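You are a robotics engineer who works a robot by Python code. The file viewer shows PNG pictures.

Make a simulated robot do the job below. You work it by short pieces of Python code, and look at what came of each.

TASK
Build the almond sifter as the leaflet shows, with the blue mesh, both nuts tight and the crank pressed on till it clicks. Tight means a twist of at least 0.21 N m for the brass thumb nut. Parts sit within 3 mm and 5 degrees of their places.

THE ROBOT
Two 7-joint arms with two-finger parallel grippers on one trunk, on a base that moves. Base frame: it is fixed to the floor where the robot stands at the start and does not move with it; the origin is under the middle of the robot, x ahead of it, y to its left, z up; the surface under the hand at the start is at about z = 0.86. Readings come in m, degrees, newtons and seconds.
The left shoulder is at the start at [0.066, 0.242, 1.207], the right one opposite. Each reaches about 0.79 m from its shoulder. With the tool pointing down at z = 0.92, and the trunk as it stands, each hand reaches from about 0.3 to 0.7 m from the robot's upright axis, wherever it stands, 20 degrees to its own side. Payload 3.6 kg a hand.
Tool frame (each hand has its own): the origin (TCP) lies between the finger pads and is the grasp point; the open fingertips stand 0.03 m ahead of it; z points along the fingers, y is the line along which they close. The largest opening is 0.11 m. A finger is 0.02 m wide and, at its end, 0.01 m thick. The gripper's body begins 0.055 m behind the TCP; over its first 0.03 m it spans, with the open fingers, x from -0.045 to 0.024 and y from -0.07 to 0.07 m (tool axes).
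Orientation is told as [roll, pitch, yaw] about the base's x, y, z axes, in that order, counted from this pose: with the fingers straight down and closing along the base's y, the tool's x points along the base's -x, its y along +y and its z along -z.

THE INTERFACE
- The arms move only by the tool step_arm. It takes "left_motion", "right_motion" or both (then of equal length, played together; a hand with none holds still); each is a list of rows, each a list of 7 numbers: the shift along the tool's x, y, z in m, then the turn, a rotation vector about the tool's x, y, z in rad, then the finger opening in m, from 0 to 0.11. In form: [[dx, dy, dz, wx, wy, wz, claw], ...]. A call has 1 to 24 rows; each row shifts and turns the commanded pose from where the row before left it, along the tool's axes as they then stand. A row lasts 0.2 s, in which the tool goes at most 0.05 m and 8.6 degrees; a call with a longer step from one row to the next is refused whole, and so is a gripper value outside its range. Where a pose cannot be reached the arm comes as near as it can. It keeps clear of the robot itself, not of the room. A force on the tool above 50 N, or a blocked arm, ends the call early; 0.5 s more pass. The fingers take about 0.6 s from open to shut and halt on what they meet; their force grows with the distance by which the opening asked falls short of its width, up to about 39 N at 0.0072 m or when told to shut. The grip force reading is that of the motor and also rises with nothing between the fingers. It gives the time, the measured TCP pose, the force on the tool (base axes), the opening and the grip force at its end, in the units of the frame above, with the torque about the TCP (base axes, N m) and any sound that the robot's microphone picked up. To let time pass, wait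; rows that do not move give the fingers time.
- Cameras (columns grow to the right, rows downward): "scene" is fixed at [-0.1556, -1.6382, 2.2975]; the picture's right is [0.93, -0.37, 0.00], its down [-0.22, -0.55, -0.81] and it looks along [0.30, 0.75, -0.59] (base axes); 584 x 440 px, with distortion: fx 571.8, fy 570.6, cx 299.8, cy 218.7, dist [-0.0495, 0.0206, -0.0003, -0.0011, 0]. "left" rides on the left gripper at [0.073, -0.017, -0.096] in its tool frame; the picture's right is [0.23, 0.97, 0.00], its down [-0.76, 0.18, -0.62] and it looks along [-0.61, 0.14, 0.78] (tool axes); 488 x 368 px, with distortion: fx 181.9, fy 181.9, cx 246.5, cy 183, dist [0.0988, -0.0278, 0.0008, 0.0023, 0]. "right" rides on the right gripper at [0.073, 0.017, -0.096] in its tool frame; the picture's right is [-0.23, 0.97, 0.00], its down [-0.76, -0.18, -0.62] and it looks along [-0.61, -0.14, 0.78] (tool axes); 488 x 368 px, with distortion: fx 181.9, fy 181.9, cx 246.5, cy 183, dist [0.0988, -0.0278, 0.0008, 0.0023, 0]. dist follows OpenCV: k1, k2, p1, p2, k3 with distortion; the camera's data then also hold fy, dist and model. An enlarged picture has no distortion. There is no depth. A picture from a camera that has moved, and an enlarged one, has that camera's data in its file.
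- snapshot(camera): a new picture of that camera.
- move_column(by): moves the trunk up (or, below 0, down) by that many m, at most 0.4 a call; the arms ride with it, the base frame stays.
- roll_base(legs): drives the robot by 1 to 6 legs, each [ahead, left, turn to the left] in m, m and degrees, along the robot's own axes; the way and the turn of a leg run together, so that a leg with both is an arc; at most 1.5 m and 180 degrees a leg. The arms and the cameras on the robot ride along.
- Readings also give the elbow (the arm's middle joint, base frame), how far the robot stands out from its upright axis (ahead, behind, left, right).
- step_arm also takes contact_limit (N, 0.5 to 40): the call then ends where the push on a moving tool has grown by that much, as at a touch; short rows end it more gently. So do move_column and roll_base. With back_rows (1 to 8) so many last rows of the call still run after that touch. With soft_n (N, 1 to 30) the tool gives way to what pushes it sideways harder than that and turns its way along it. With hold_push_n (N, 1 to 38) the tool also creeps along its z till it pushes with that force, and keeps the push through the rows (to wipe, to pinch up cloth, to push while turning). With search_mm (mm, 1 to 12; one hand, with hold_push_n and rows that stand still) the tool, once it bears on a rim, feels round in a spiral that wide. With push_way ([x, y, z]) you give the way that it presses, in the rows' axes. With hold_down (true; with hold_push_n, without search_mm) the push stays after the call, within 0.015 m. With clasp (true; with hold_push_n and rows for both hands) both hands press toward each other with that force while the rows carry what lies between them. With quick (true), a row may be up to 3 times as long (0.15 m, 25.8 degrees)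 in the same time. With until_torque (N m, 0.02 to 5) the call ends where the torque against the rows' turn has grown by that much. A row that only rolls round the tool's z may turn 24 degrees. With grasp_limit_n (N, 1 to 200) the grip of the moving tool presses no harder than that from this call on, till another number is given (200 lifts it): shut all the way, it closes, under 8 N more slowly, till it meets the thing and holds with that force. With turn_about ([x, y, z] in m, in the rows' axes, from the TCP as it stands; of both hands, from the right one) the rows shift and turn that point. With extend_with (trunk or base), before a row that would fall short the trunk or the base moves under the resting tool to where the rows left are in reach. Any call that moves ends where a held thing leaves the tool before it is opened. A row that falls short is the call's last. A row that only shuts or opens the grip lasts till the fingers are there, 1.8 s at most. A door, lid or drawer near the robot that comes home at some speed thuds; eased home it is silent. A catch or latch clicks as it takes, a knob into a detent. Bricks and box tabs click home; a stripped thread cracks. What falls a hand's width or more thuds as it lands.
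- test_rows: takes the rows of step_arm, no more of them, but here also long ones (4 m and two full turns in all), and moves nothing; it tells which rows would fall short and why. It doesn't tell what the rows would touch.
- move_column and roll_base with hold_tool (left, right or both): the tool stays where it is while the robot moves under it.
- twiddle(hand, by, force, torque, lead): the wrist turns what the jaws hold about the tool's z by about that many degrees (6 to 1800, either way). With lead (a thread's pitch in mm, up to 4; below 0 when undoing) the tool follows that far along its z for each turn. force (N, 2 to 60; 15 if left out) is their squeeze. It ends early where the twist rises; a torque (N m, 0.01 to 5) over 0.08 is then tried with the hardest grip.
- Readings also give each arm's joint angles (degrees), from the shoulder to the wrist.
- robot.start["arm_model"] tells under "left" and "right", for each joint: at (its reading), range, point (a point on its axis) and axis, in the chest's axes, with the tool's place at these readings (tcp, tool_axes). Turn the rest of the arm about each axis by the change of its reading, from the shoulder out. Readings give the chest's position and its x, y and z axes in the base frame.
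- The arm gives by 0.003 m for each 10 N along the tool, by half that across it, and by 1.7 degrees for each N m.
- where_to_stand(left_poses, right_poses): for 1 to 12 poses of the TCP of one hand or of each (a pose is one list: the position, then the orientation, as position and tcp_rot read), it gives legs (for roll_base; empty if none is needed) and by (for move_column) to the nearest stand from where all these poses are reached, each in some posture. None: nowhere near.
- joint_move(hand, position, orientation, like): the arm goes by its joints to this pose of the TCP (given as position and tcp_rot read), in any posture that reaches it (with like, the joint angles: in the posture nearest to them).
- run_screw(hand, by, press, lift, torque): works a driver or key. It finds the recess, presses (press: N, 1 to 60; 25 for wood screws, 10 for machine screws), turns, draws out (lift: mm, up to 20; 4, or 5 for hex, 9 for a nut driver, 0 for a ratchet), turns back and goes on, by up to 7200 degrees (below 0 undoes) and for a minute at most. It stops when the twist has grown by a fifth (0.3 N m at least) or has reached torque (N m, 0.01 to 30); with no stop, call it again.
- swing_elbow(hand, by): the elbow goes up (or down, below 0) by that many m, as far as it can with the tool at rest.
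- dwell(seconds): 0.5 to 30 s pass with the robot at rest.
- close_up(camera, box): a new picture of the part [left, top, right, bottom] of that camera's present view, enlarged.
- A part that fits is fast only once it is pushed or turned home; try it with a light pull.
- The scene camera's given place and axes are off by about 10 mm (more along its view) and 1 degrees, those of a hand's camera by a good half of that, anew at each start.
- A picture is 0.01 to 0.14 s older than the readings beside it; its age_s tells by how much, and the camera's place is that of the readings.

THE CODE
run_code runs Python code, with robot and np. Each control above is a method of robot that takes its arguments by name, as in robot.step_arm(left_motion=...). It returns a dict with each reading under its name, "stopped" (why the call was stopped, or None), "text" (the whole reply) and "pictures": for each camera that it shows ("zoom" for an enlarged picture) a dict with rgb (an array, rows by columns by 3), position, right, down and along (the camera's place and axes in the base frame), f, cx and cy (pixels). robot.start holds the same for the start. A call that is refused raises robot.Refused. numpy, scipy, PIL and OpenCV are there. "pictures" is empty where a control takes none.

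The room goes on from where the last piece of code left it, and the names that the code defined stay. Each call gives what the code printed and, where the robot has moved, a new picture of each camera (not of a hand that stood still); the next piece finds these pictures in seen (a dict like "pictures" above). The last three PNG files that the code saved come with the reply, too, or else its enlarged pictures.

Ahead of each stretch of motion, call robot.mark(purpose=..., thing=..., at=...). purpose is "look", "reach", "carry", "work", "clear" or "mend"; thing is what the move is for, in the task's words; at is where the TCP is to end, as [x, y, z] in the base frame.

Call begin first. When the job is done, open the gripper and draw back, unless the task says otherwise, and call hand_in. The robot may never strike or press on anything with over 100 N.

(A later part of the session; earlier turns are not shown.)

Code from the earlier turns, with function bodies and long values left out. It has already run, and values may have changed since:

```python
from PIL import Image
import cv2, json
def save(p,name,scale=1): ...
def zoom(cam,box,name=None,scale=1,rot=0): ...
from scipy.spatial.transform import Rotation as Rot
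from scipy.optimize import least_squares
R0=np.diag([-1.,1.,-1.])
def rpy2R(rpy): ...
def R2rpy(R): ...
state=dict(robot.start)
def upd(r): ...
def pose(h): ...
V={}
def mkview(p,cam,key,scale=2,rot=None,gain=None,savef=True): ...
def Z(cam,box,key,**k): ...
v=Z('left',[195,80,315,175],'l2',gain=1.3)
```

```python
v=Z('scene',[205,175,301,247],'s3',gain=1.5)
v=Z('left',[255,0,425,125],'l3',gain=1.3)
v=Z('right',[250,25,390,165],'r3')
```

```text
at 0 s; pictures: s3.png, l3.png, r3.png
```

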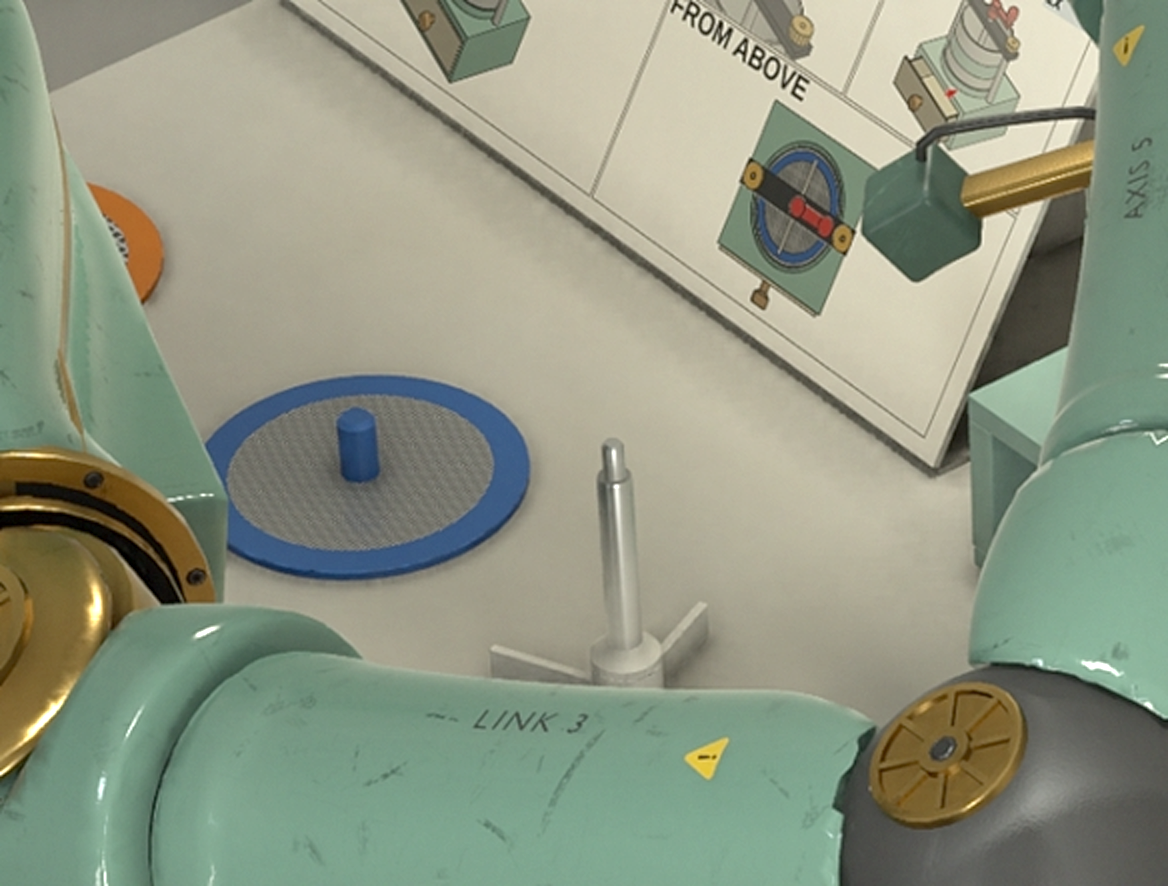

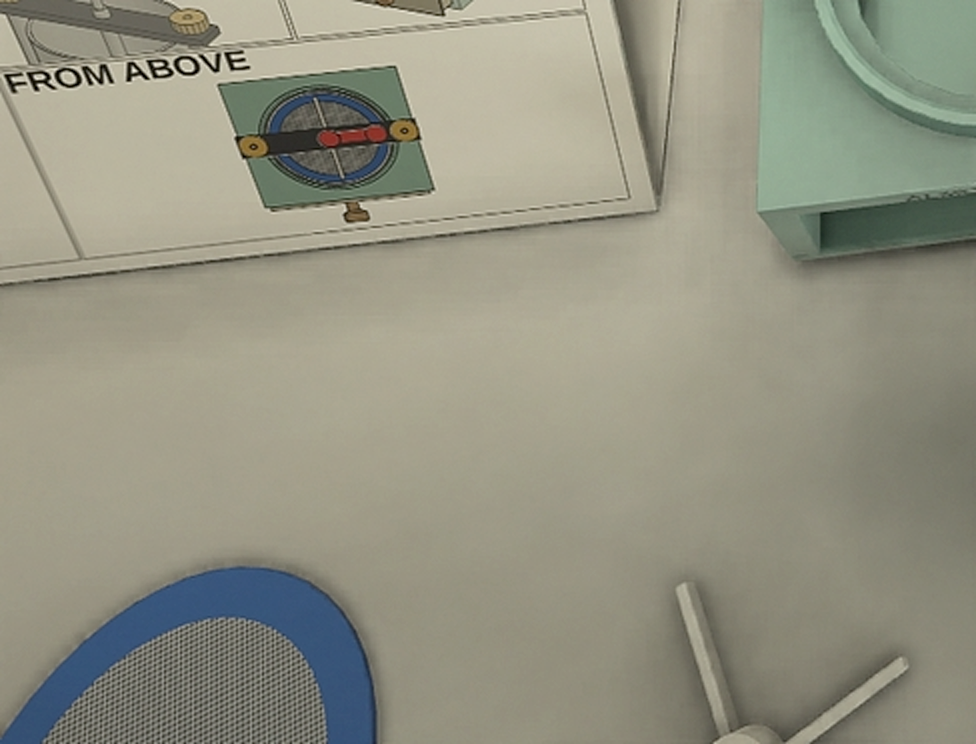

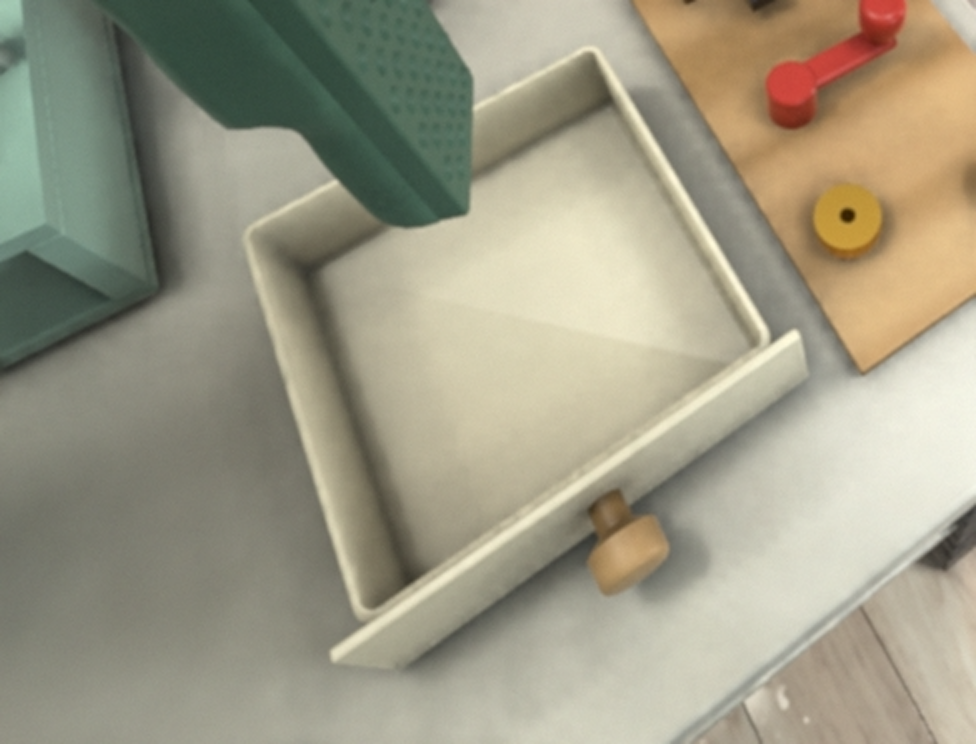

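```python
v=Z('scene',[275,225,371,297],'s4',gain=1.5)
v=Z('scene',[245,105,341,177],'s5',gain=1.8)
v=Z('left',[335,150,400,200],'l4',gain=1.3)
```

```text
at 0 s; pictures: s4.png, s5.png, l4.png
```

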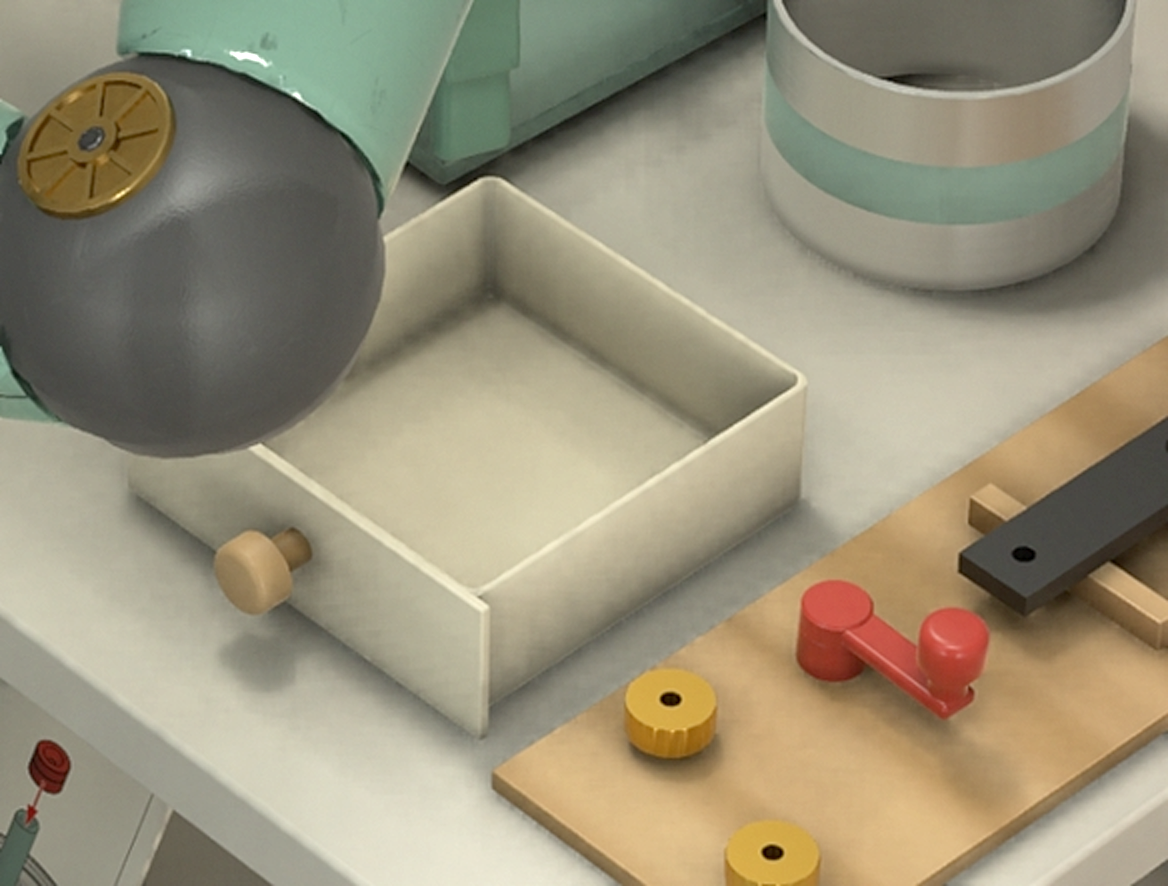

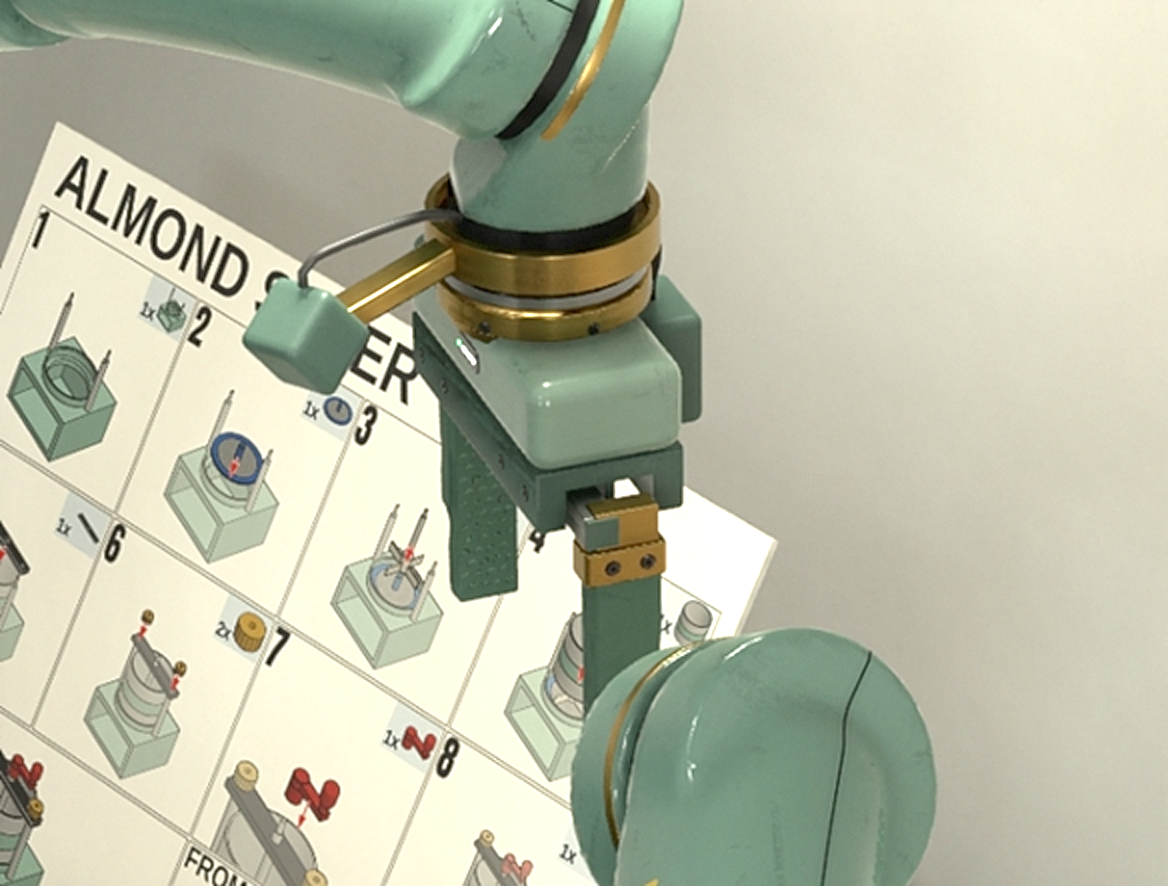

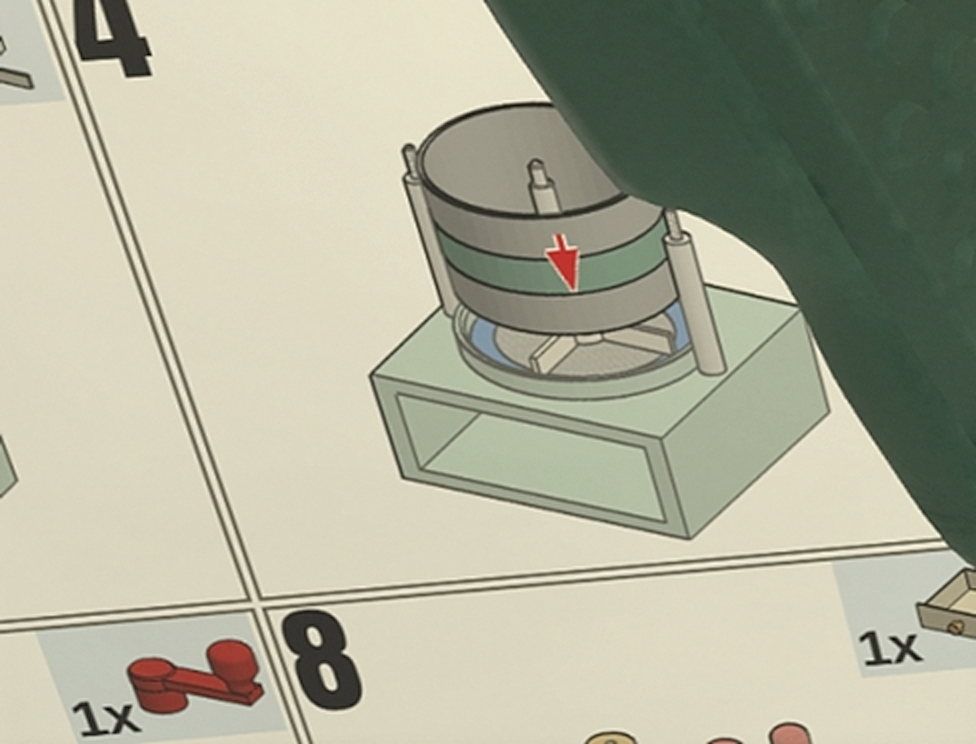

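```python
OBS={}
def ob(name,**kw):
    for k,uv in kw.items(): OBS.setdefault(name,{})[k]=np.array(uv,float)
ob('nutA',s1=(244,515),r1=(528,527),l1=(663,552),r3=(847,215),s4=(670.5,699))
ob('nutB',s1=(345.5,668),r1=(690,489),l1=(876,600),s4=(772,852))
ob('brN',s1=(595.5,370.5),r1=(446,288),l1=(532,210))
ob('brM',s1=(758.5,263),r1=(375,192),l1=(433,62))
ob('brF',s1=(915,160),r1=(315,110))
ob('bdNR',s1=(351,794),r1=(769,518),l1=(964,673))
ob('bdNL',s1=(67,589),r1=(543,677),l1=(667,739))
ob('bdFL',s1=(822,100),r1=(219,154))
ob('bdFR',s1=(1106,277),r1=(401,75))
ob('hub',s1=(410,421),r1=(473,401),l1=(589,367))
ob('pRt',s2=(487.5,120),r2=(163,67),l2=(810,65))
ob('pRs',s2=(486.5,168),r2=(213,106),l2=(799,114))
ob('hBR',s2=(677,318),l2=(744,53))
ob('hFR',r2=(446,390),l2=(864,555))
ob('hFRb',s2=(323,672),r2=(549,449),l2=(829,628))
ob('hFL',s3=(969,395),l2=(206,636))
ob('hFLb',l2=(251,699),r2=(62,692))
ob('lf1',s3=(753,175),l3=(253,146))
ob('lf2',s3=(842,238),l3=(404,130))
ob('lf3',s3=(925,436),l3=(629,198))
ob('lf4',s3=(594,195),l3=(80,258))
ob('blade1',s3=(703,604),l3=(685,587))
LEVEL=[['nutA','nutB'],['brN','brM','brF'],['bdNR','bdNL','bdFL','bdFR'],['hBR','hFR','hFL'],['hFRb','hFLb']]
PLUMB=[['pRt','pRs'],['hFR','hFRb'],['hFL','hFLb']]
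CAL={c:np.zeros(6) for c in('scene','left','right')}
def cam(v,cal=None):
    if isinstance(v,str): v=V[v]
    c=(cal or CAL)[v['cam']]
    return v['pos']+v['R']@c[:3], v['R']@Rot.from_rotvec(c[3:]).as_matrix()
def proj(k,P,cal=None):
    v=V[k]; o,R=cam(v,cal); q=(np.asarray(P)-o)@R
    return np.stack([v['cx']+v['f']*q[...,0]/q[...,2],v['cy']+v['fy']*q[...,1]/q[...,2]],-1)
def ray(k,uv,cal=None):
    v=V[k]; o,R=cam(v,cal); d=R@np.array([(uv[0]-v['cx'])/v['f'],(uv[1]-v['cy'])/v['fy'],1]); return o,d/np.linalg.norm(d)
def onz(k,uv,z):
    o,d=ray(k,uv); return o+d*(z-o[2])/d[2]
def tri(obs):
    A=np.zeros((3,3));b=np.zeros(3)
    for k,uv in obs.items():
        o,d=ray(k,uv); M=np.eye(3)-np.outer(d,d); A+=M;b+=M@o
    return np.linalg.solve(A,b)
PT={}; FIX={}
def BA(verbose=True):
    names=[n for n in OBS if len(OBS[n])>=2]; cams=list(CAL)
    x0=np.concatenate([CAL[c] for c in cams]+[tri(OBS[n]) for n in names])
    def unpack(x): return {c:x[6*i:6*i+6] for i,c in enumerate(cams)},{n:x[18+3*i:21+3*i] for i,n in enumerate(names)}
    def res(x):
        cal,P=unpack(x); r=[]
        for c in cams:
            s=np.array([.01,.01,.02]+[np.radians(1)]*3) if c=='scene' else np.array([.004]*3+[np.radians(.45)]*3)
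            r+=list(cal[c]/s)
        for n in names:
            for k,uv in OBS[n].items(): r+=list((proj(k,P[n],cal)-uv)/1.5)
        for g in LEVEL:
            g=[a for a in g if a in P]
            for a in g[1:]: r.append((P[a][2]-P[g[0]][2])/.0002)
        for a,b in PLUMB:
            if a in P and b in P: r+=list((P[a][:2]-P[b][:2])/.0002)
        for n,(val,sd) in FIX.items(): r+=list((P[n]-val)/sd)
        return np.array(r)
    s=least_squares(res,x0,x_scale=.001,loss='soft_l1',f_scale=2)
    cal,P=unpack(s.x); CAL.update(cal); PT.update(P)
    sd=np.sqrt(np.diag(np.linalg.inv(s.jac.T@s.jac)))
    if verbose:
        for i,c in enumerate(cams): print(c,cal[c][:3]*1000,np.degrees(cal[c][3:]),'sd',sd[6*i:6*i+3]*1000)
        for i,n in enumerate(names): print(n,P[n],(sd[18+3*i:21+3*i]*1000).round(1),{k:round(float(np.linalg.norm(proj(k,P[n])-uv)),1) for k,uv in OBS[n].items()})
BA()
for h,k in(('left','l1'),('right','r1')):
    v=V[k]; print(h,v['tR'].T@(v['pos']-v['tp']),'\n',v['tR'].T@v['R'])
```

```text
scene [-3.7835  1.714  -2.7848] [ 0.1391 -0.7947  0.0725] sd [ 7.5581  6.4676 17.5288]
left [ 0.0566  0.6077 -2.3425] [0.6599 0.0538 0.7622] sd [3.308  3.093  3.1192]
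right [-1.0483 -1.03    2.4936] [-0.0336 -0.6768 -0.1613] sd [3.148  2.9093 3.0299]
nutA [ 0.4808 -0.2412  0.8877] [3.3 3.5 5.1] {'s1': 0.8, 'r1': 0.8, 'l1': 0.7, 'r3': 0.3, 's4': 0.1}
nutB [ 0.4822 -0.3119  0.8877] [3.4 3.8 5.1] {'s1': 0.5, 'r1': 0.2, 'l1': 0.5, 's4': 0.4}
brN [ 0.6041 -0.2258  0.8926] [3.9 3.6 5.1] {'s1': 0.7, 'r1': 1.1, 'l1': 0.3}
brM [ 0.673  -0.1987  0.8926] [4.3 3.6 5.1] {'s1': 0.3, 'r1': 0.9, 'l1': 1.3}
brF [ 0.7417 -0.1723  0.8926] [4.8 3.8 5.1] {'s1': 0.0, 'r1': 0.1}
bdNR [ 0.4687 -0.3457  0.872 ] [3.4 4.  5.2] {'s1': 2.0, 'r1': 2.1, 'l1': 1.7}
bdNL [ 0.4261 -0.2354  0.8719] [3.2 3.4 5.2] {'s1': 1.3, 'r1': 1.6, 'l1': 1.5}
bdFL [ 0.7409 -0.1131  0.872 ] [4.8 3.8 5.2] {'s1': 1.2, 'r1': 1.6}
bdFR [ 0.7834 -0.2238  0.872 ] [5.2 4.1 5.2] {'s1': 0.7, 'r1': 1.9}
hub [ 0.54   -0.2288  0.8954] [3.5 3.5 5. ] {'s1': 1.0, 'r1': 0.8, 'l1': 0.5}
pRt [0.5903 0.0701 1.051 ] [3.9 3.5 4. ] {'s2': 3.6, 'r2': 1.7, 'l2': 1.1}
pRs [0.5902 0.0701 1.031 ] [3.9 3.5 4.1] {'s2': 0.5, 'r2': 1.7, 'l2': 1.8}
hBR [0.6682 0.0856 0.9407] [4.4 3.8 4.7] {'s2': 0.7, 'l2': 0.4}
hFR [0.5184 0.0337 0.9406] [3.5 3.4 4.7] {'r2': 2.9, 'l2': 1.1}
hFRb [0.5184 0.0337 0.8703] [3.5 3.4 5.3] {'s2': 1.5, 'r2': 2.2, 'l2': 2.1}
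hFL [0.4634 0.1936 0.9407] [3.6 4.1 4.7] {'s3': 2.8, 'l2': 0.6}
hFLb [0.4634 0.1936 0.8702] [3.6 4.1 5.3] {'l2': 1.0, 'r2': 1.9}
lf1 [0.4484 0.3853 0.9182] [4.1 5.8 5.5] {'s3': 0.6, 'l3': 0.5}
lf2 [0.4653 0.3354 0.9175] [4.  5.3 5.3] {'s3': 0.5, 'l3': 0.5}
lf3 [0.4684 0.2595 0.88  ] [3.8 4.7 5.4] {'s3': 0.6, 'l3': 0.5}
lf4 [0.4049 0.4483 0.8818] [4.2 6.5 5.9] {'s3': 1.3, 'l3': 0.9}
blade1 [0.365  0.192  0.8814] [3.5 4.1 5.3] {'s3': 1.5, 'l3': 1.0}
left [ 0.0721 -0.0157 -0.0968] 
 [[-0.228   0.7621 -0.606 ]
 [-0.9737 -0.1806  0.1392]
 [-0.0034  0.6218  0.7832]]
right [ 0.0733  0.0157 -0.0984] 
 [[ 0.2249  0.763  -0.6061]
 [-0.9744  0.1744 -0.1419]
 [-0.0026  0.6225  0.7826]]
at 0 s; pictures: none, as the robot has not moved
```

```python
def circ(k,pts,z):
    P=np.array([onz(k,p,z)[:2] for p in pts]); A=np.c_[2*P,np.ones(len(P))]; s=np.linalg.lstsq(A,(P**2).sum(1),rcond=None)[0]
    r=np.sqrt(s[2]+s[0]**2+s[1]**2); return s[:2],round(r,4),(np.linalg.norm(P-s[:2],axis=1)-r).std().round(5)
def zat(k,uv,xy):
    o,d=ray(k,uv); t=np.dot(np.array(xy)-o[:2],d[:2])/np.dot(d[:2],d[:2]); return o+t*d
zt=0.866
print('mesh',circ('s3',[(370,375),(530,464),(360,573),(232,545),(205,444),(480,396),(490,538),(270,395)],zt+.003))
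print('mesh l',circ('l3',[(245,567),(373,700),(330,594),(100,627),(10,728)],zt+.003))
c=circ('s3',[(370,375),(530,464),(360,573),(232,545),(205,444),(480,396),(490,538),(270,395)],zt+.003)[0]
print('pin top',zat('s3',(355,418),c),'dia',np.linalg.norm(zat('s3',(338,450),c)-zat('s3',(378,450),c)))
# rotor
b1=PT['blade1']; print(onz('l3',(685,587),b1[2]),onz('l3',(727,725),b1[2]),onz('l3',(905,662),b1[2]),onz('l3',(795,738),b1[2]), onz('s3',(492,647),b1[2]))
print('hubtop',[onz('s3',(626,655),z) for z in(.89,.895,.9)])
cr=onz('s3',(626,655),.895)[:2]
print(zat('s3',(612,441),cr),zat('s3',(615,477),cr),'dia',np.linalg.norm(zat('s3',(603,560),cr)-zat('s3',(638,560),cr)),np.linalg.norm(zat('s3',(591,660),cr)-zat('s3',(662,660),cr)))
print('postL',onz('l2',(175,128),1.051),onz('l2',(191,172),1.031))
for z in(.95,.953,.956): print('ring',z,circ('l2',[(500,90),(275,315),(742,300),(510,524),(340,160),(660,140),(690,445),(345,462)],z),circ('l2',[(505,106),(295,315),(724,300),(510,506)],z))
for z in (.94,.945,.95): print('drum top',z,circ('s2',[(647,470),(1013,480),(830,367),(830,586),(700,550),(960,553),(700,397),(960,400)],z))
print('drum bot',circ('s2',[(645,680),(998,680),(820,778),(700,748),(940,750)],zt))
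for n,uv in dict(BL=(492,176),BR=(808,379),FRp=(487,606),FR=(478,592)).items(): print(n,onz('s4',uv,.915))
for n,uv in dict(BR=(801,499),FRp=(484,738),FLp=(130,487)).items(): print(n,onz('s4',uv,zt))
print(tri(dict(s4=(484,607),r3=(799,332))),tri(dict(s4=(803,379),r3=(591,49),l1=(391,247))),tri(dict(s4=(492,179),r3=(248,235),l1=(81,303))))
print('knob',tri(dict(s4=(254,572),r3=(628,554))))
print('table corners',onz('r1',(888,603),zt),onz('r1',(375,12),zt),onz('r3',(685,740),zt),onz('s4',(0,612),zt))
print('leaflet top',tri({'s5':(433,460),'l4':(0,0)}))
```

```text
mesh (array([0.2813, 0.3268]), np.float64(0.0604), np.float64(0.00097))
mesh l (array([0.2803, 0.3243]), np.float64(0.0598), np.float64(0.00037))
pin top [0.2805 0.3269 0.8927] dia 0.014032997884685303
[0.3652 0.1919 0.8814] [0.3382 0.1668 0.8814] [0.3633 0.119  0.8814] [0.3399 0.146  0.8814] [0.2906 0.1956 0.8814]
hubtop [array([0.3285, 0.1634, 0.89  ]), array([0.3267, 0.157 , 0.895 ]), array([0.325 , 0.1506, 0.9   ])]
[0.3269 0.157  0.9828] [0.3271 0.1569 0.9683] dia 0.0115677043673172 0.02371989269787365
postL [0.5425 0.2093 1.051 ] [0.5426 0.2096 1.031 ]
ring 0.95 (array([0.5678, 0.14  ]), np.float64(0.0662), np.float64(0.00037)) (array([0.5672, 0.1398]), np.float64(0.0609), np.float64(3e-05))
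ring 0.953 (array([0.5664, 0.1396]), np.float64(0.0657), np.float64(0.00037)) (array([0.5658, 0.1394]), np.float64(0.0604), np.float64(3e-05))
ring 0.956 (array([0.565 , 0.1392]), np.float64(0.0651), np.float64(0.00036)) (array([0.5645, 0.139 ]), np.float64(0.0599), np.float64(3e-05))
drum top 0.94 (array([ 0.6787, -0.0123]), np.float64(0.0597), np.float64(0.00097))
drum top 0.945 (array([ 0.6756, -0.0183]), np.float64(0.0594), np.float64(0.00097))
drum top 0.95 (array([ 0.6725, -0.0243]), np.float64(0.0592), np.float64(0.00097))
drum bot (array([ 0.6749, -0.0189]), np.float64(0.0589), np.float64(0.00077))
BL [ 0.5134 -0.0205  0.915 ]
BR [ 0.5658 -0.1504  0.915 ]
FRp [ 0.4338 -0.2109  0.915 ]
FR [ 0.4337 -0.2042  0.915 ]
BR [ 0.5653 -0.1501  0.866 ]
FRp [ 0.4315 -0.2149  0.866 ]
FLp [ 0.3716 -0.0672  0.866 ]
[ 0.4313 -0.2151  0.919 ] [ 0.5646 -0.149   0.9139] [ 0.513  -0.0213  0.9146]
knob [ 0.3829 -0.1483  0.8935]
table corners [ 0.4247 -0.3823  0.866 ] [ 0.8525 -0.2137  0.866 ] [ 0.332  -0.1575  0.866 ] [ 0.3144 -0.1077  0.866 ]
leaflet top [0.4694 0.2359 1.2229]
at 0 s; pictures: none, as the robot has not moved
```

```python
Lp=[[.281,.325,.903,0,0,0],[.566,.14,.975,0,0,-20],[.327,.157,.955,0,0,10],[.566,.14,1.16,0,0,-14]]
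Rp=[[.655,.036,.945,0,0,20],[.673,-.199,.908,0,0,21],[.566,.14,1.055,0,0,109],[.481,-.312,.905,0,0,20],[.5425,.209,1.07,0,0,40],[.5425,.209,1.12,0,0,40],[.566,.14,1.12,0,0,109],[.4,-.14,.93,0,0,110],[.34,.06,.94,0,0,109]]
print(robot.where_to_stand(left_poses=Lp)['text'])
print(robot.where_to_stand(right_poses=Rp)['text'])
print(robot.where_to_stand(left_poses=Lp,right_poses=Rp)['text'])
for p in Rp: print(p,robot.where_to_stand(right_poses=[p])['text'])
```

```text
legs: [[0.075, 0.0, 0.0]]
by: 0.1
legs: [[0.0, 0.075, 0.0], [0.0, 0.0, 30.0]]
by: 0.0
legs: [[0.075, 0.0, 0.0], [0.0, 0.0, 15.0]]
by: 0.1
[0.655, 0.036, 0.945, 0, 0, 20] legs: [[0.075, 0.0, 0.0], [0.0, 0.0, 30.0]]
by: 0.0
[0.673, -0.199, 0.908, 0, 0, 21] legs: [[0.075, 0.0, 0.0], [0.0, 0.0, 15.0]]
by: 0.0
[0.566, 0.14, 1.055, 0, 0, 109] legs: [[0.0, 0.075, 0.0], [0.0, 0.0, 30.0]]
by: 0.0
[0.481, -0.312, 0.905, 0, 0, 20] legs: []
by: 0.0
[0.5425, 0.209, 1.07, 0, 0, 40] legs: [[0.0, 0.075, 0.0], [0.0, 0.0, 30.0]]
by: 0.0
[0.5425, 0.209, 1.12, 0, 0, 40] legs: [[0.0, 0.225, 0.0], [0.0, 0.0, 15.0]]
by: 0.0
[0.566, 0.14, 1.12, 0, 0, 109] legs: [[0.0, 0.075, 0.0], [0.0, 0.0, 30.0]]
by: 0.0
[0.4, -0.14, 0.93, 0, 0, 110] legs: []
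by: 0.0
[0.34, 0.06, 0.94, 0, 0, 109] legs: []
by: 0.0
at 0 s; pictures: scene
```

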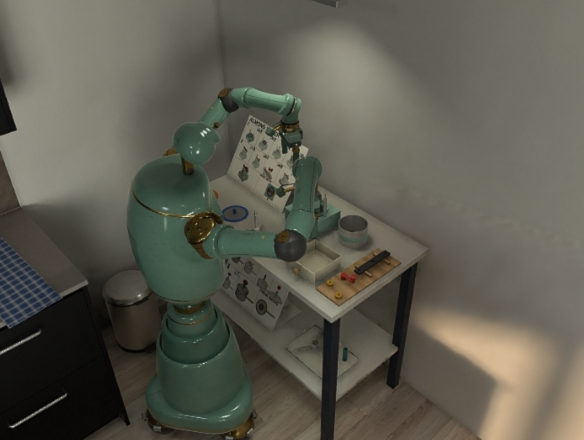

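```python
v=Z('scene',[100,200,420,440],'s6',gain=2.2)
v=Z('scene',[140,270,300,440],'s7',gain=2.5)
v=Z('scene',[110,110,330,320],'s8',gain=1.8)
```

```text
at 0 s; pictures: s6.png, s7.png, s8.png
```

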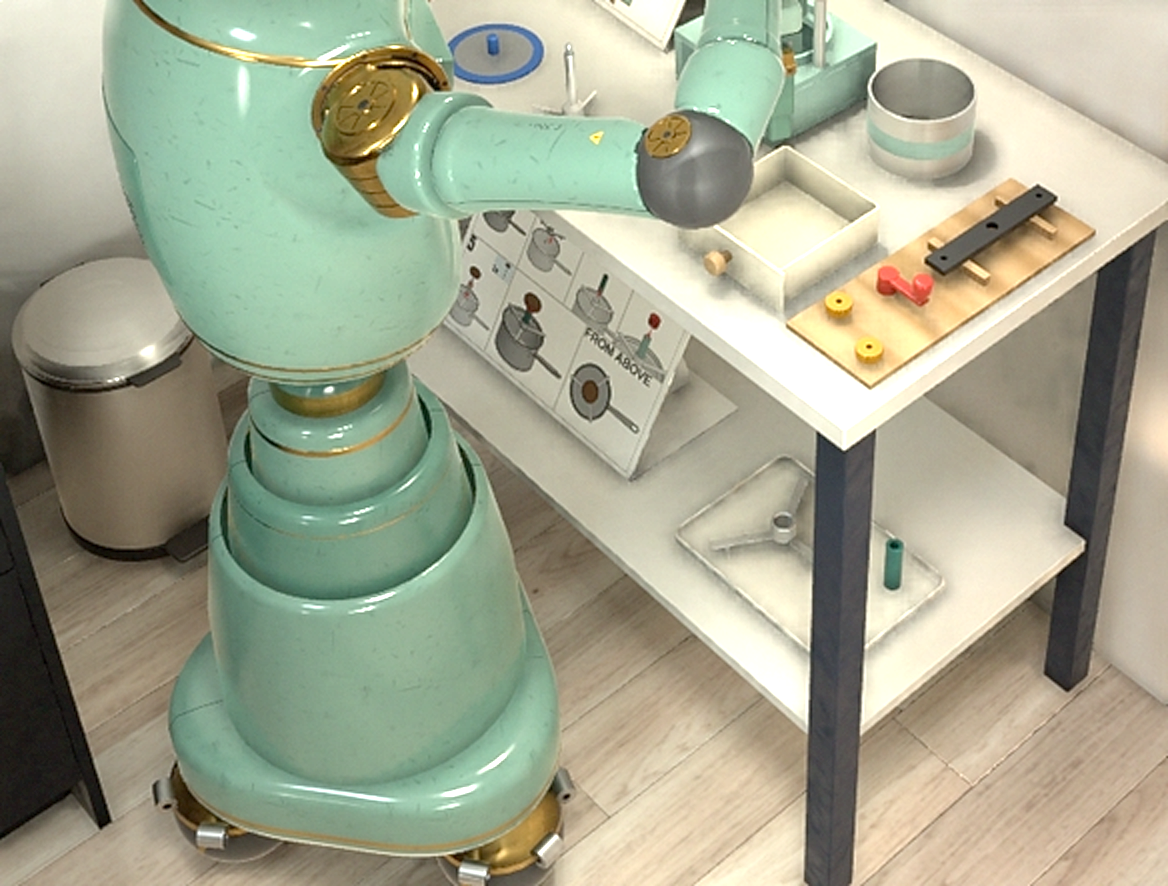

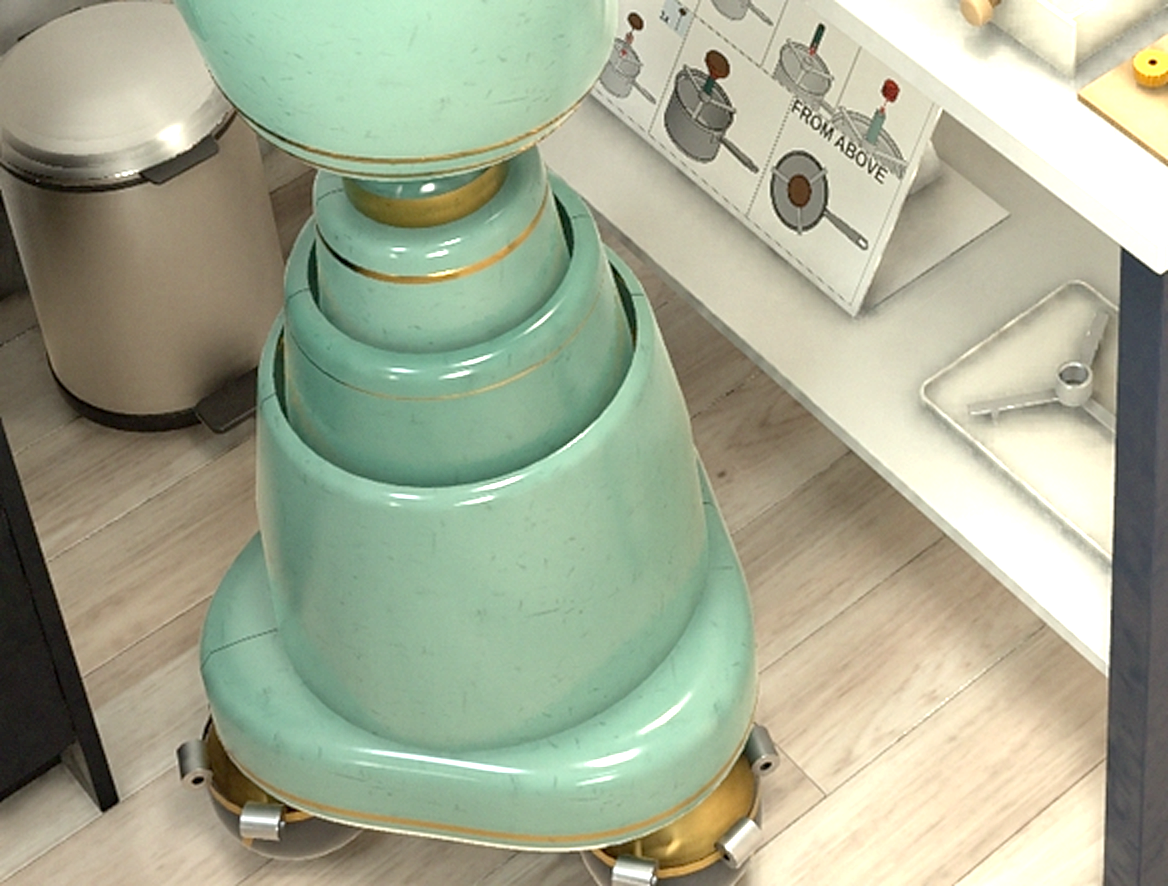

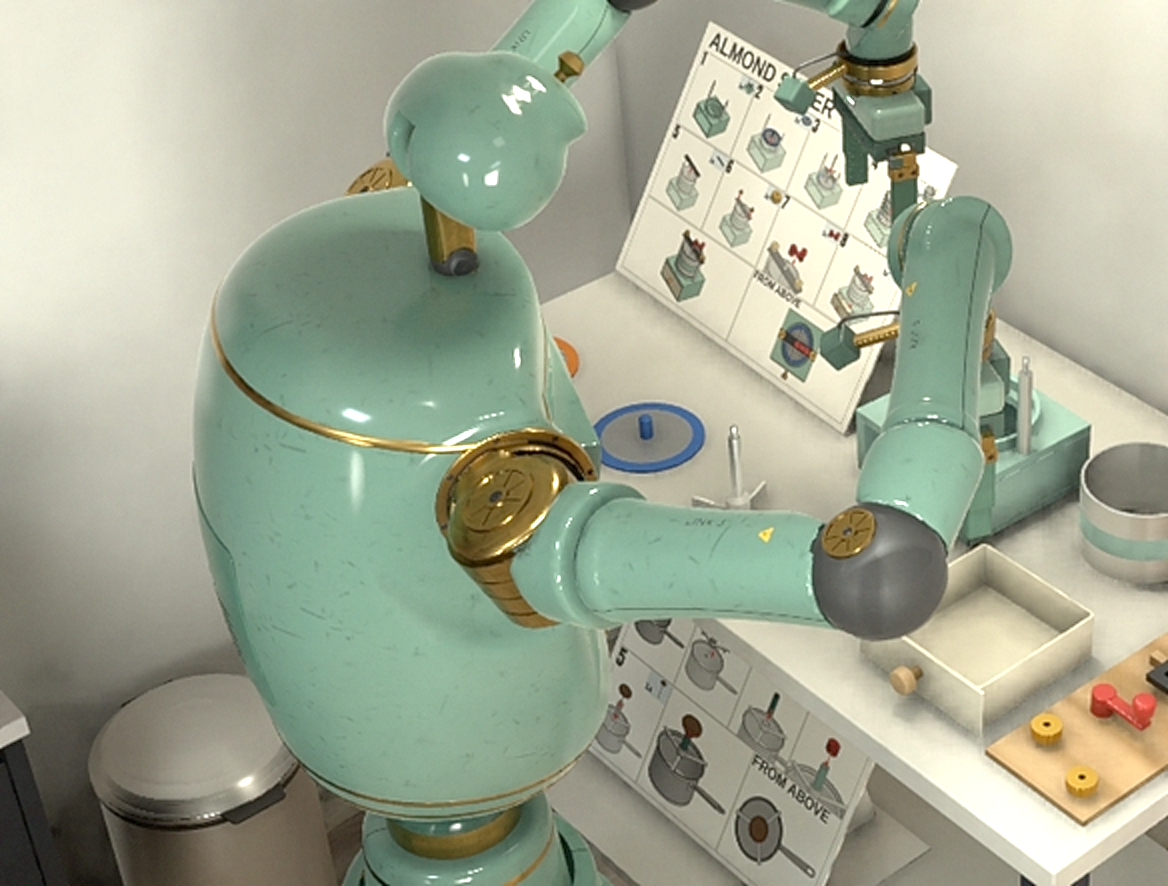

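```python
from scipy.spatial.transform import Slerp
from scipy.ndimage import gaussian_filter1d
CLAW={'left':.11,'right':.11}
def asR(o):
    o=np.asarray(o,float)
    return rpy2R([0,0,float(o)]) if o.ndim==0 else (rpy2R(o) if o.ndim==1 else o)
def rows_from(p0,R0_,poses,claws):
    rows=[];p,R=p0,R0_
    for (q,S),c in zip(poses,claws):
        rows.append([*map(float,R.T@(q-p)),*map(float,Rot.from_matrix(R.T@S).as_rotvec()),float(c)]);p,R=q,S
    return rows
def path(h,wps,claw=None,step=.04,turn=7.5,blend=.012,start=None,nmin=1):
    p0,Rs=start or pose(h); P=[p0];RR=[Rs]
    for w in wps:
        P.append(np.array(w[0],float)); RR.append(RR[-1] if w[1] is None else asR(w[1]))
    c=[max(np.linalg.norm(P[i+1]-P[i])/step,np.degrees(Rot.from_matrix(RR[i].T@RR[i+1]).magnitude())/turn,1e-6) for i in range(len(wps))]
    s=np.r_[0,np.cumsum(c)]; sl=Slerp(s,Rot.from_matrix(np.array(RR))); P=np.array(P)
    n=max(nmin,int(np.ceil(s[-1]+ (1.0 if s[-1]>.5 else 0))))
    w=np.ones(n)
    if n>=3: w[0]=w[-1]=.5
    t=np.minimum(np.cumsum(w)/w.sum()*s[-1],s[-1])
    def at(x): return np.array([np.interp(x,s,P[:,j]) for j in range(3)])
    poses=[]
    for x in t:
        b=min(blend/step*2,x,s[-1]-x)
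        poses.append((np.mean([at(x+d) for d in np.linspace(-b,b,9)],0),sl(x).as_matrix()))
    cl=CLAW[h] if claw is None else claw
    return rows_from(p0,Rs,poses,[cl]*n)
LOG=[]
def rep(r,h):
    upd(r); LOG.append({k:v for k,v in r.items() if k!='pictures'})
    print('t',r['t'],h,r[h+'_position'],r[h+'_tcp_rot'],'F',r[h+'_ft_force'],'T',r[h+'_ft_torque'],'w',r[h+'_grip_width'],r[h+'_finger_force'],'q',r[h+'_joint angles'],'stopped:',r['stopped'])
    known=set(robot.start)
    for l in r['text'].split('\n'):
        if l.split(':')[0] not in known: print('   >',l)
    if h in r['pictures']:
        p=r['pictures'][h]; tp,tR=pose(h); print('   cam in tool',tR.T@(p['position']-tp))
    return r
def run(h,rows,**k):
    for i in range(0,len(rows),24):
        r=robot.step_arm(**{h+'_motion':rows[i:i+24]},**k); CLAW[h]=rows[i:i+24][-1][6]; rep(r,h)
        if r['stopped']: break
    return r
def go(h,wps,claw=None,step=.04,turn=7.5,blend=.012,nmin=1,**k): return run(h,path(h,wps,claw,step,turn,blend,nmin=nmin),**k)
def rel(h,d,claw=None,**k): return go(h,[(pose(h)[0]+np.array(d),None)],claw,**k)
def grip(h,w,**k): return run(h,[[0,0,0,0,0,0,w]],**k)
def test(h,wps):
    p0,Rs=pose(h); poses=[];R=Rs
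    for w in wps:
        R=R if w[1] is None else asR(w[1]); poses.append((np.array(w[0],float),R))
    print(robot.test_rows(**{h+'_motion':rows_from(p0,Rs,poses,[CLAW[h]]*len(poses))})['text'])
for y1,y2 in((0,-36),(10,19),(-20,-36)):
    test('left',[((.281,.325,1.0),y1),((.281,.325,.903),y1),((.281,.325,1.03),y1),((.5,.12,1.05),y2),((.566,.14,1.05),y2),((.566,.14,.975),y2),((.566,.14,1.08),y2),((.327,.157,1.05),y2+24),((.327,.157,.955),y2+24),((.327,.157,1.07),y2+24),((.566,.14,1.08),y2)])
```

```text
left hand would fall short: row 1, 2, 3 (row 1: joint 4 at its end (1 is at the shoulder); short by 0.04 m and 0.0 degrees; another posture of the arm reaches the last pose; with extend_with the robot looks for a place from which the rows are in reach)
left hand would fall short: row 1, 2, 3 (row 1: joint 4 at its end (1 is at the shoulder); short by 0.04 m and 1.0 degrees; another posture of the arm reaches the last pose; with extend_with the robot looks for a place from which the rows are in reach)
left hand would fall short: row 1, 2, 3 (row 1: joint 4 at its end (1 is at the shoulder); short by 0.04 m and 2.0 degrees; another posture of the arm reaches the last pose; with extend_with the robot looks for a place from which the rows are in reach)
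at 0 s; pictures: scene
```

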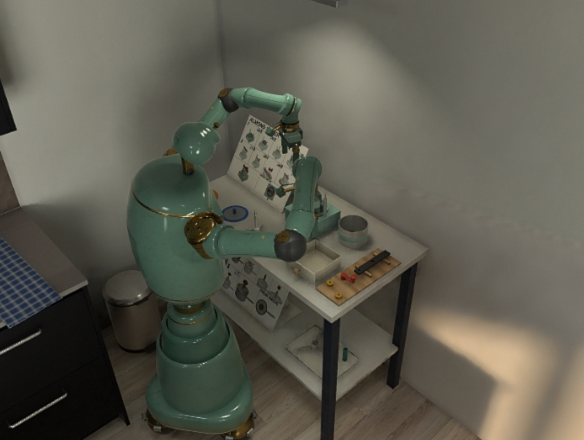

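```python
AM=robot.start['arm_model']
def rv(a,t):
    K=np.array([[0,-a[2],a[1]],[a[2],0,-a[0]],[-a[1],a[0],0]]); return np.eye(3)+np.sin(t)*K+(1-np.cos(t))*K@K
def fk(h,q):
    m=AM[h];R=np.eye(3);t=np.zeros(3);pts=[];ax=[]
    for i in range(7):
        a=np.array(m['axis'][i]);a=a/np.linalg.norm(a);p=np.array(m['point'][i]); pts.append(R@p+t); ax.append(R@a)
        Ri=rv(a,np.radians(q[i]-m['at'][i])); t=t+R@(p-Ri@p);R=R@Ri
    return R@np.array(m['tcp'])+t,R@np.array(m['tool_axes']).T,np.array(pts),np.array(ax)
for q4 in(2,10,15,20,30,40,60,120,130,140,144):
    q=list(AM['left']['at']);q[3]=q4;_,_,p,_=fk('left',q);print(q4,np.linalg.norm(p[5]-p[1]))
def chest(x=None,y=0,th=0,dz=0):
    if x is None: return np.array(state['chest position']),np.array(state['chest axes']).T
    Rz=rv([0,0,1],np.radians(th)); return Rz@np.array([.0446,0,1.2083+dz])+[x,y,0],Rz@np.array(robot.start['chest axes']).T
T={'left':dict(mesh=(.281,.325,.903),meshup=(.295,.32,.97),ring=(.566,.14,.975),rot=(.327,.157,.955),rotup=(.327,.157,1.03),rotin=(.566,.14,1.09)),
'right':dict(drum=(.675,-.019,.945),br=(.673,-.199,.908),nut=(.481,-.241,.905),nutup=(.481,-.241,1.0),pl=(.5425,.209,1.1),c=(.566,.14,1.16),knob=(.395,-.143,.915),knobin=(.33,.06,.925))}
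for st in[(0,0,0,0),(0,0,0,.1),(.04,0,15,.1),(.04,0,20,.1),(.05,0,20,.1),(.03,.03,15,.1),(.05,-.01,20,.1),(.04,0,20,.05),(0,.05,25,.1)]:
    c,R=chest(*st); print(st,{n:round(float(np.linalg.norm(np.array(p)+[0,0,.19]-c-R@np.array(AM[h]['point'][1]))),3) for h in T for n,p in T[h].items()})
# room of the base
u=np.array([np.cos(np.radians(21.4)),np.sin(np.radians(21.4)),0])
print('leg foot',onz('s6',(1068,690),0))
lf=onz('s6',(845,430),.866); print('table corner',lf,lf@u)
for z in(.3,.35,.4,.45): a,b=onz('s6',(805,730),z),onz('s6',(1085,543),z); print(z,a,a@u,b,b@u,onz('s6',(630,478),z)@u)
for uv in[(457,270),(462,215),(410,380),(445,440),(490,500),(525,620),(556,710)]:
    o,d=ray('s6',uv); n=np.array([d[1],-d[0]])/np.linalg.norm(d[:2]); print(uv,zat('s6',uv,(0,0)),n@o[:2])
```

```text
2 0.600898962462395
10 0.602777788187603
15 0.6024631046500434
20 0.6010034030506839
30 0.5946622979015687
40 0.583802968957924
60 0.5488959292041283
120 0.3511319874226313
130 0.3072107211728469
140 0.26100709660739985
144 0.24197193388042573
(0, 0, 0, 0) {'mesh': 0.259, 'meshup': 0.248, 'ring': 0.514, 'rot': 0.283, 'rotup': 0.277, 'rotin': 0.518, 'drum': 0.654, 'br': 0.62, 'nut': 0.432, 'nutup': 0.418, 'pl': 0.663, 'c': 0.647, 'knob': 0.36, 'knobin': 0.412}
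(0, 0, 0, 0.1) {'mesh': 0.315, 'meshup': 0.284, 'ring': 0.532, 'rot': 0.32, 'rotup': 0.29, 'rotin': 0.513, 'drum': 0.673, 'br': 0.645, 'nut': 0.468, 'nutup': 0.433, 'pl': 0.658, 'c': 0.632, 'knob': 0.4, 'knobin': 0.445}
(0.04, 0, 15, 0.1) {'mesh': 0.331, 'meshup': 0.303, 'ring': 0.557, 'rot': 0.343, 'rotup': 0.315, 'rotin': 0.539, 'drum': 0.574, 'br': 0.55, 'nut': 0.381, 'nutup': 0.338, 'pl': 0.57, 'c': 0.539, 'knob': 0.315, 'knobin': 0.375}
(0.04, 0, 20, 0.1) {'mesh': 0.347, 'meshup': 0.322, 'ring': 0.577, 'rot': 0.361, 'rotup': 0.334, 'rotin': 0.56, 'drum': 0.554, 'br': 0.533, 'nut': 0.367, 'nutup': 0.322, 'pl': 0.549, 'c': 0.518, 'knob': 0.299, 'knobin': 0.359}
(0.05, 0, 20, 0.1) {'mesh': 0.34, 'meshup': 0.313, 'ring': 0.568, 'rot': 0.353, 'rotup': 0.325, 'rotin': 0.55, 'drum': 0.545, 'br': 0.524, 'nut': 0.359, 'nutup': 0.313, 'pl': 0.542, 'c': 0.51, 'knob': 0.292, 'knobin': 0.355}
(0.03, 0.03, 15, 0.1) {'mesh': 0.333, 'meshup': 0.306, 'ring': 0.573, 'rot': 0.36, 'rotup': 0.334, 'rotin': 0.556, 'drum': 0.573, 'br': 0.559, 'nut': 0.393, 'nutup': 0.351, 'pl': 0.555, 'c': 0.528, 'knob': 0.317, 'knobin': 0.358}
(0.05, -0.01, 20, 0.1) {'mesh': 0.342, 'meshup': 0.316, 'ring': 0.566, 'rot': 0.35, 'rotup': 0.322, 'rotin': 0.548, 'drum': 0.548, 'br': 0.524, 'nut': 0.358, 'nutup': 0.312, 'pl': 0.55, 'c': 0.517, 'knob': 0.294, 'knobin': 0.362}
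(0.04, 0, 20, 0.05) {'mesh': 0.319, 'meshup': 0.302, 'ring': 0.567, 'rot': 0.342, 'rotup': 0.325, 'rotin': 0.56, 'drum': 0.54, 'br': 0.515, 'nut': 0.341, 'nutup': 0.308, 'pl': 0.55, 'c': 0.524, 'knob': 0.268, 'knobin': 0.335}
(0, 0.05, 25, 0.1) {'mesh': 0.39, 'meshup': 0.37, 'ring': 0.646, 'rot': 0.428, 'rotup': 0.406, 'rotin': 0.631, 'drum': 0.557, 'br': 0.557, 'nut': 0.397, 'nutup': 0.355, 'pl': 0.519, 'c': 0.496, 'knob': 0.309, 'knobin': 0.326}
leg foot [ 0.8644 -0.1731  0.    ]
table corner [ 0.4243 -0.3864  0.866 ] 0.2540257315365775
0.3 [ 0.4253 -0.3038  0.3   ] 0.28511648997490413 [ 0.8563 -0.1774  0.3   ] 0.7325557578653777 0.38656362225051816
0.35 [ 0.4106 -0.3373  0.35  ] 0.25926967875735396 [ 0.8309 -0.214   0.35  ] 0.6955104768507132 0.3581778013207709
0.4 [ 0.396  -0.3707  0.4   ] 0.23342286753980374 [ 0.8054 -0.2506  0.4   ] 0.658465195836049 0.3297919803910235
0.45 [ 0.3813 -0.4041  0.45  ] 0.20757605632225345 [ 0.78   -0.2872  0.45  ] 0.6214199148213847 0.30140615946127614
(457, 270) [ 0.1409 -0.0263  0.8631] 0.14330436205866526
(462, 215) [ 0.1519 -0.0295  0.937 ] 0.15475207720792156
(410, 380) [ 0.0789 -0.0116  0.7125] 0.07973716196706349
(445, 440) [ 0.1072 -0.0177  0.6151] 0.10860851176253013
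(490, 500) [ 0.1477 -0.0282  0.512 ] 0.1503563511875652
(525, 620) [ 0.1721 -0.0356  0.2986] 0.17571477534386407
(556, 710) [ 0.1976 -0.0443  0.1233] 0.20252635588209952
at 0 s; pictures: none, as the robot has not moved
```

```python
robot.mark(purpose='reach',thing='blue mesh',at=[.281,.325,.903])
r=robot.move_column(by=0.1); rep(r,'left')
r=robot.roll_base(legs=[[0.06,-0.005,18]]); rep(r,'left'); print(r['text'])
```

```text
t 1.8 left [0.4636, 0.102, 1.3389] [0.0, 0.0, 0.0] F [0.3, 0.0, 0.7] T [-0.01, 0.0, 0.02] w 0.1103 0.1 q [130.8, 21.0, -104.8, 80.5, 163.6, -117.6, 96.2] stopped: None
t 3.8 left [0.4697, 0.2458, 1.3397] [-0.2, -0.1, 18.0] F [0.8, 0.4, 0.0] T [-0.02, -0.01, 0.0] w 0.1103 0.0 q [130.9, 21.0, -104.8, 80.4, 163.7, -117.7, 96.2] stopped: None
t: 3.8
left_position: [0.4697, 0.2458, 1.3397]
left_tcp_rot: [-0.2, -0.1, 18.0]
left_ft_force: [0.8, 0.4, 0.0]
left_ft_torque: [-0.02, -0.01, 0.0]
left_grip_width: 0.1103
left_finger_force: 0.0
left_joint angles: [130.9, 21.0, -104.8, 80.4, 163.7, -117.7, 96.2]
left_elbow: [0.2282, 0.4054, 1.4858]
right_position: [0.5105, -0.0981, 1.2896]
right_tcp_rot: [0.2, 0.2, 18.1]
right_ft_force: [1.0, 0.1, -0.8]
right_ft_torque: [0.01, -0.01, -0.03]
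right_grip_width: 0.1099
right_finger_force: 0.0
right_joint angles: [124.9, 51.1, -96.9, 109.4, -108.9, 124.5, -164.2]
right_elbow: [0.4229, -0.367, 1.4196]
trunk travel left (down, up): [-0.422, 0.341]
robot x, y, heading: [0.0602, 0.0061, 18.2]
stands out: [0.518, 0.324, 0.399, 0.534]
chest position: [0.0807, 0.0102, 1.3087]
chest axes: [[0.9487, 0.3102, -0.0607], [-0.3108, 0.9505, 0.0003], [0.0578, 0.0185, 0.9982]]
at 4 s; pictures: scene, right, left
```

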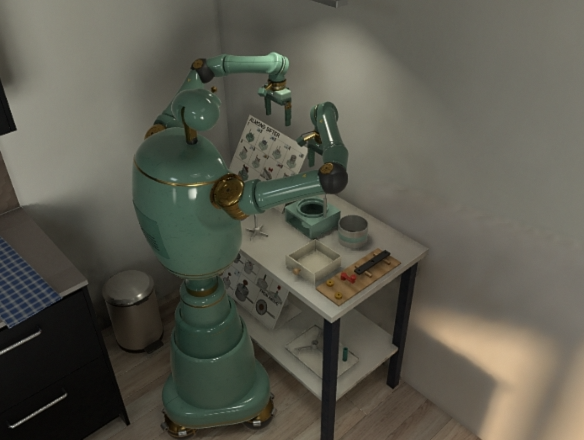

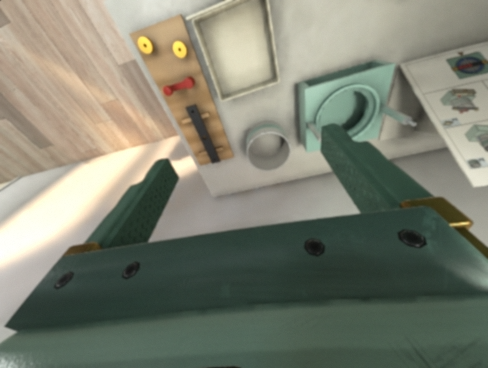

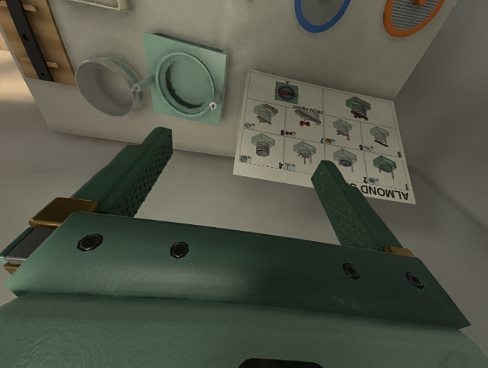

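```python
v=Z('scene',[243,175,343,250],'s9',gain=1.6)
v=Z('right',[105,10,285,175],'r4')
v=Z('right',[285,45,435,165],'r5')
for h in('left','right'):
    p=seen[h];tp,tR=pose(h);print(tR.T@(p['position']-tp))
```

```text
[ 0.0745 -0.0172 -0.0951]
[ 0.0732  0.0159 -0.0972]
at 4 s; pictures: s9.png, r4.png, r5.png
```

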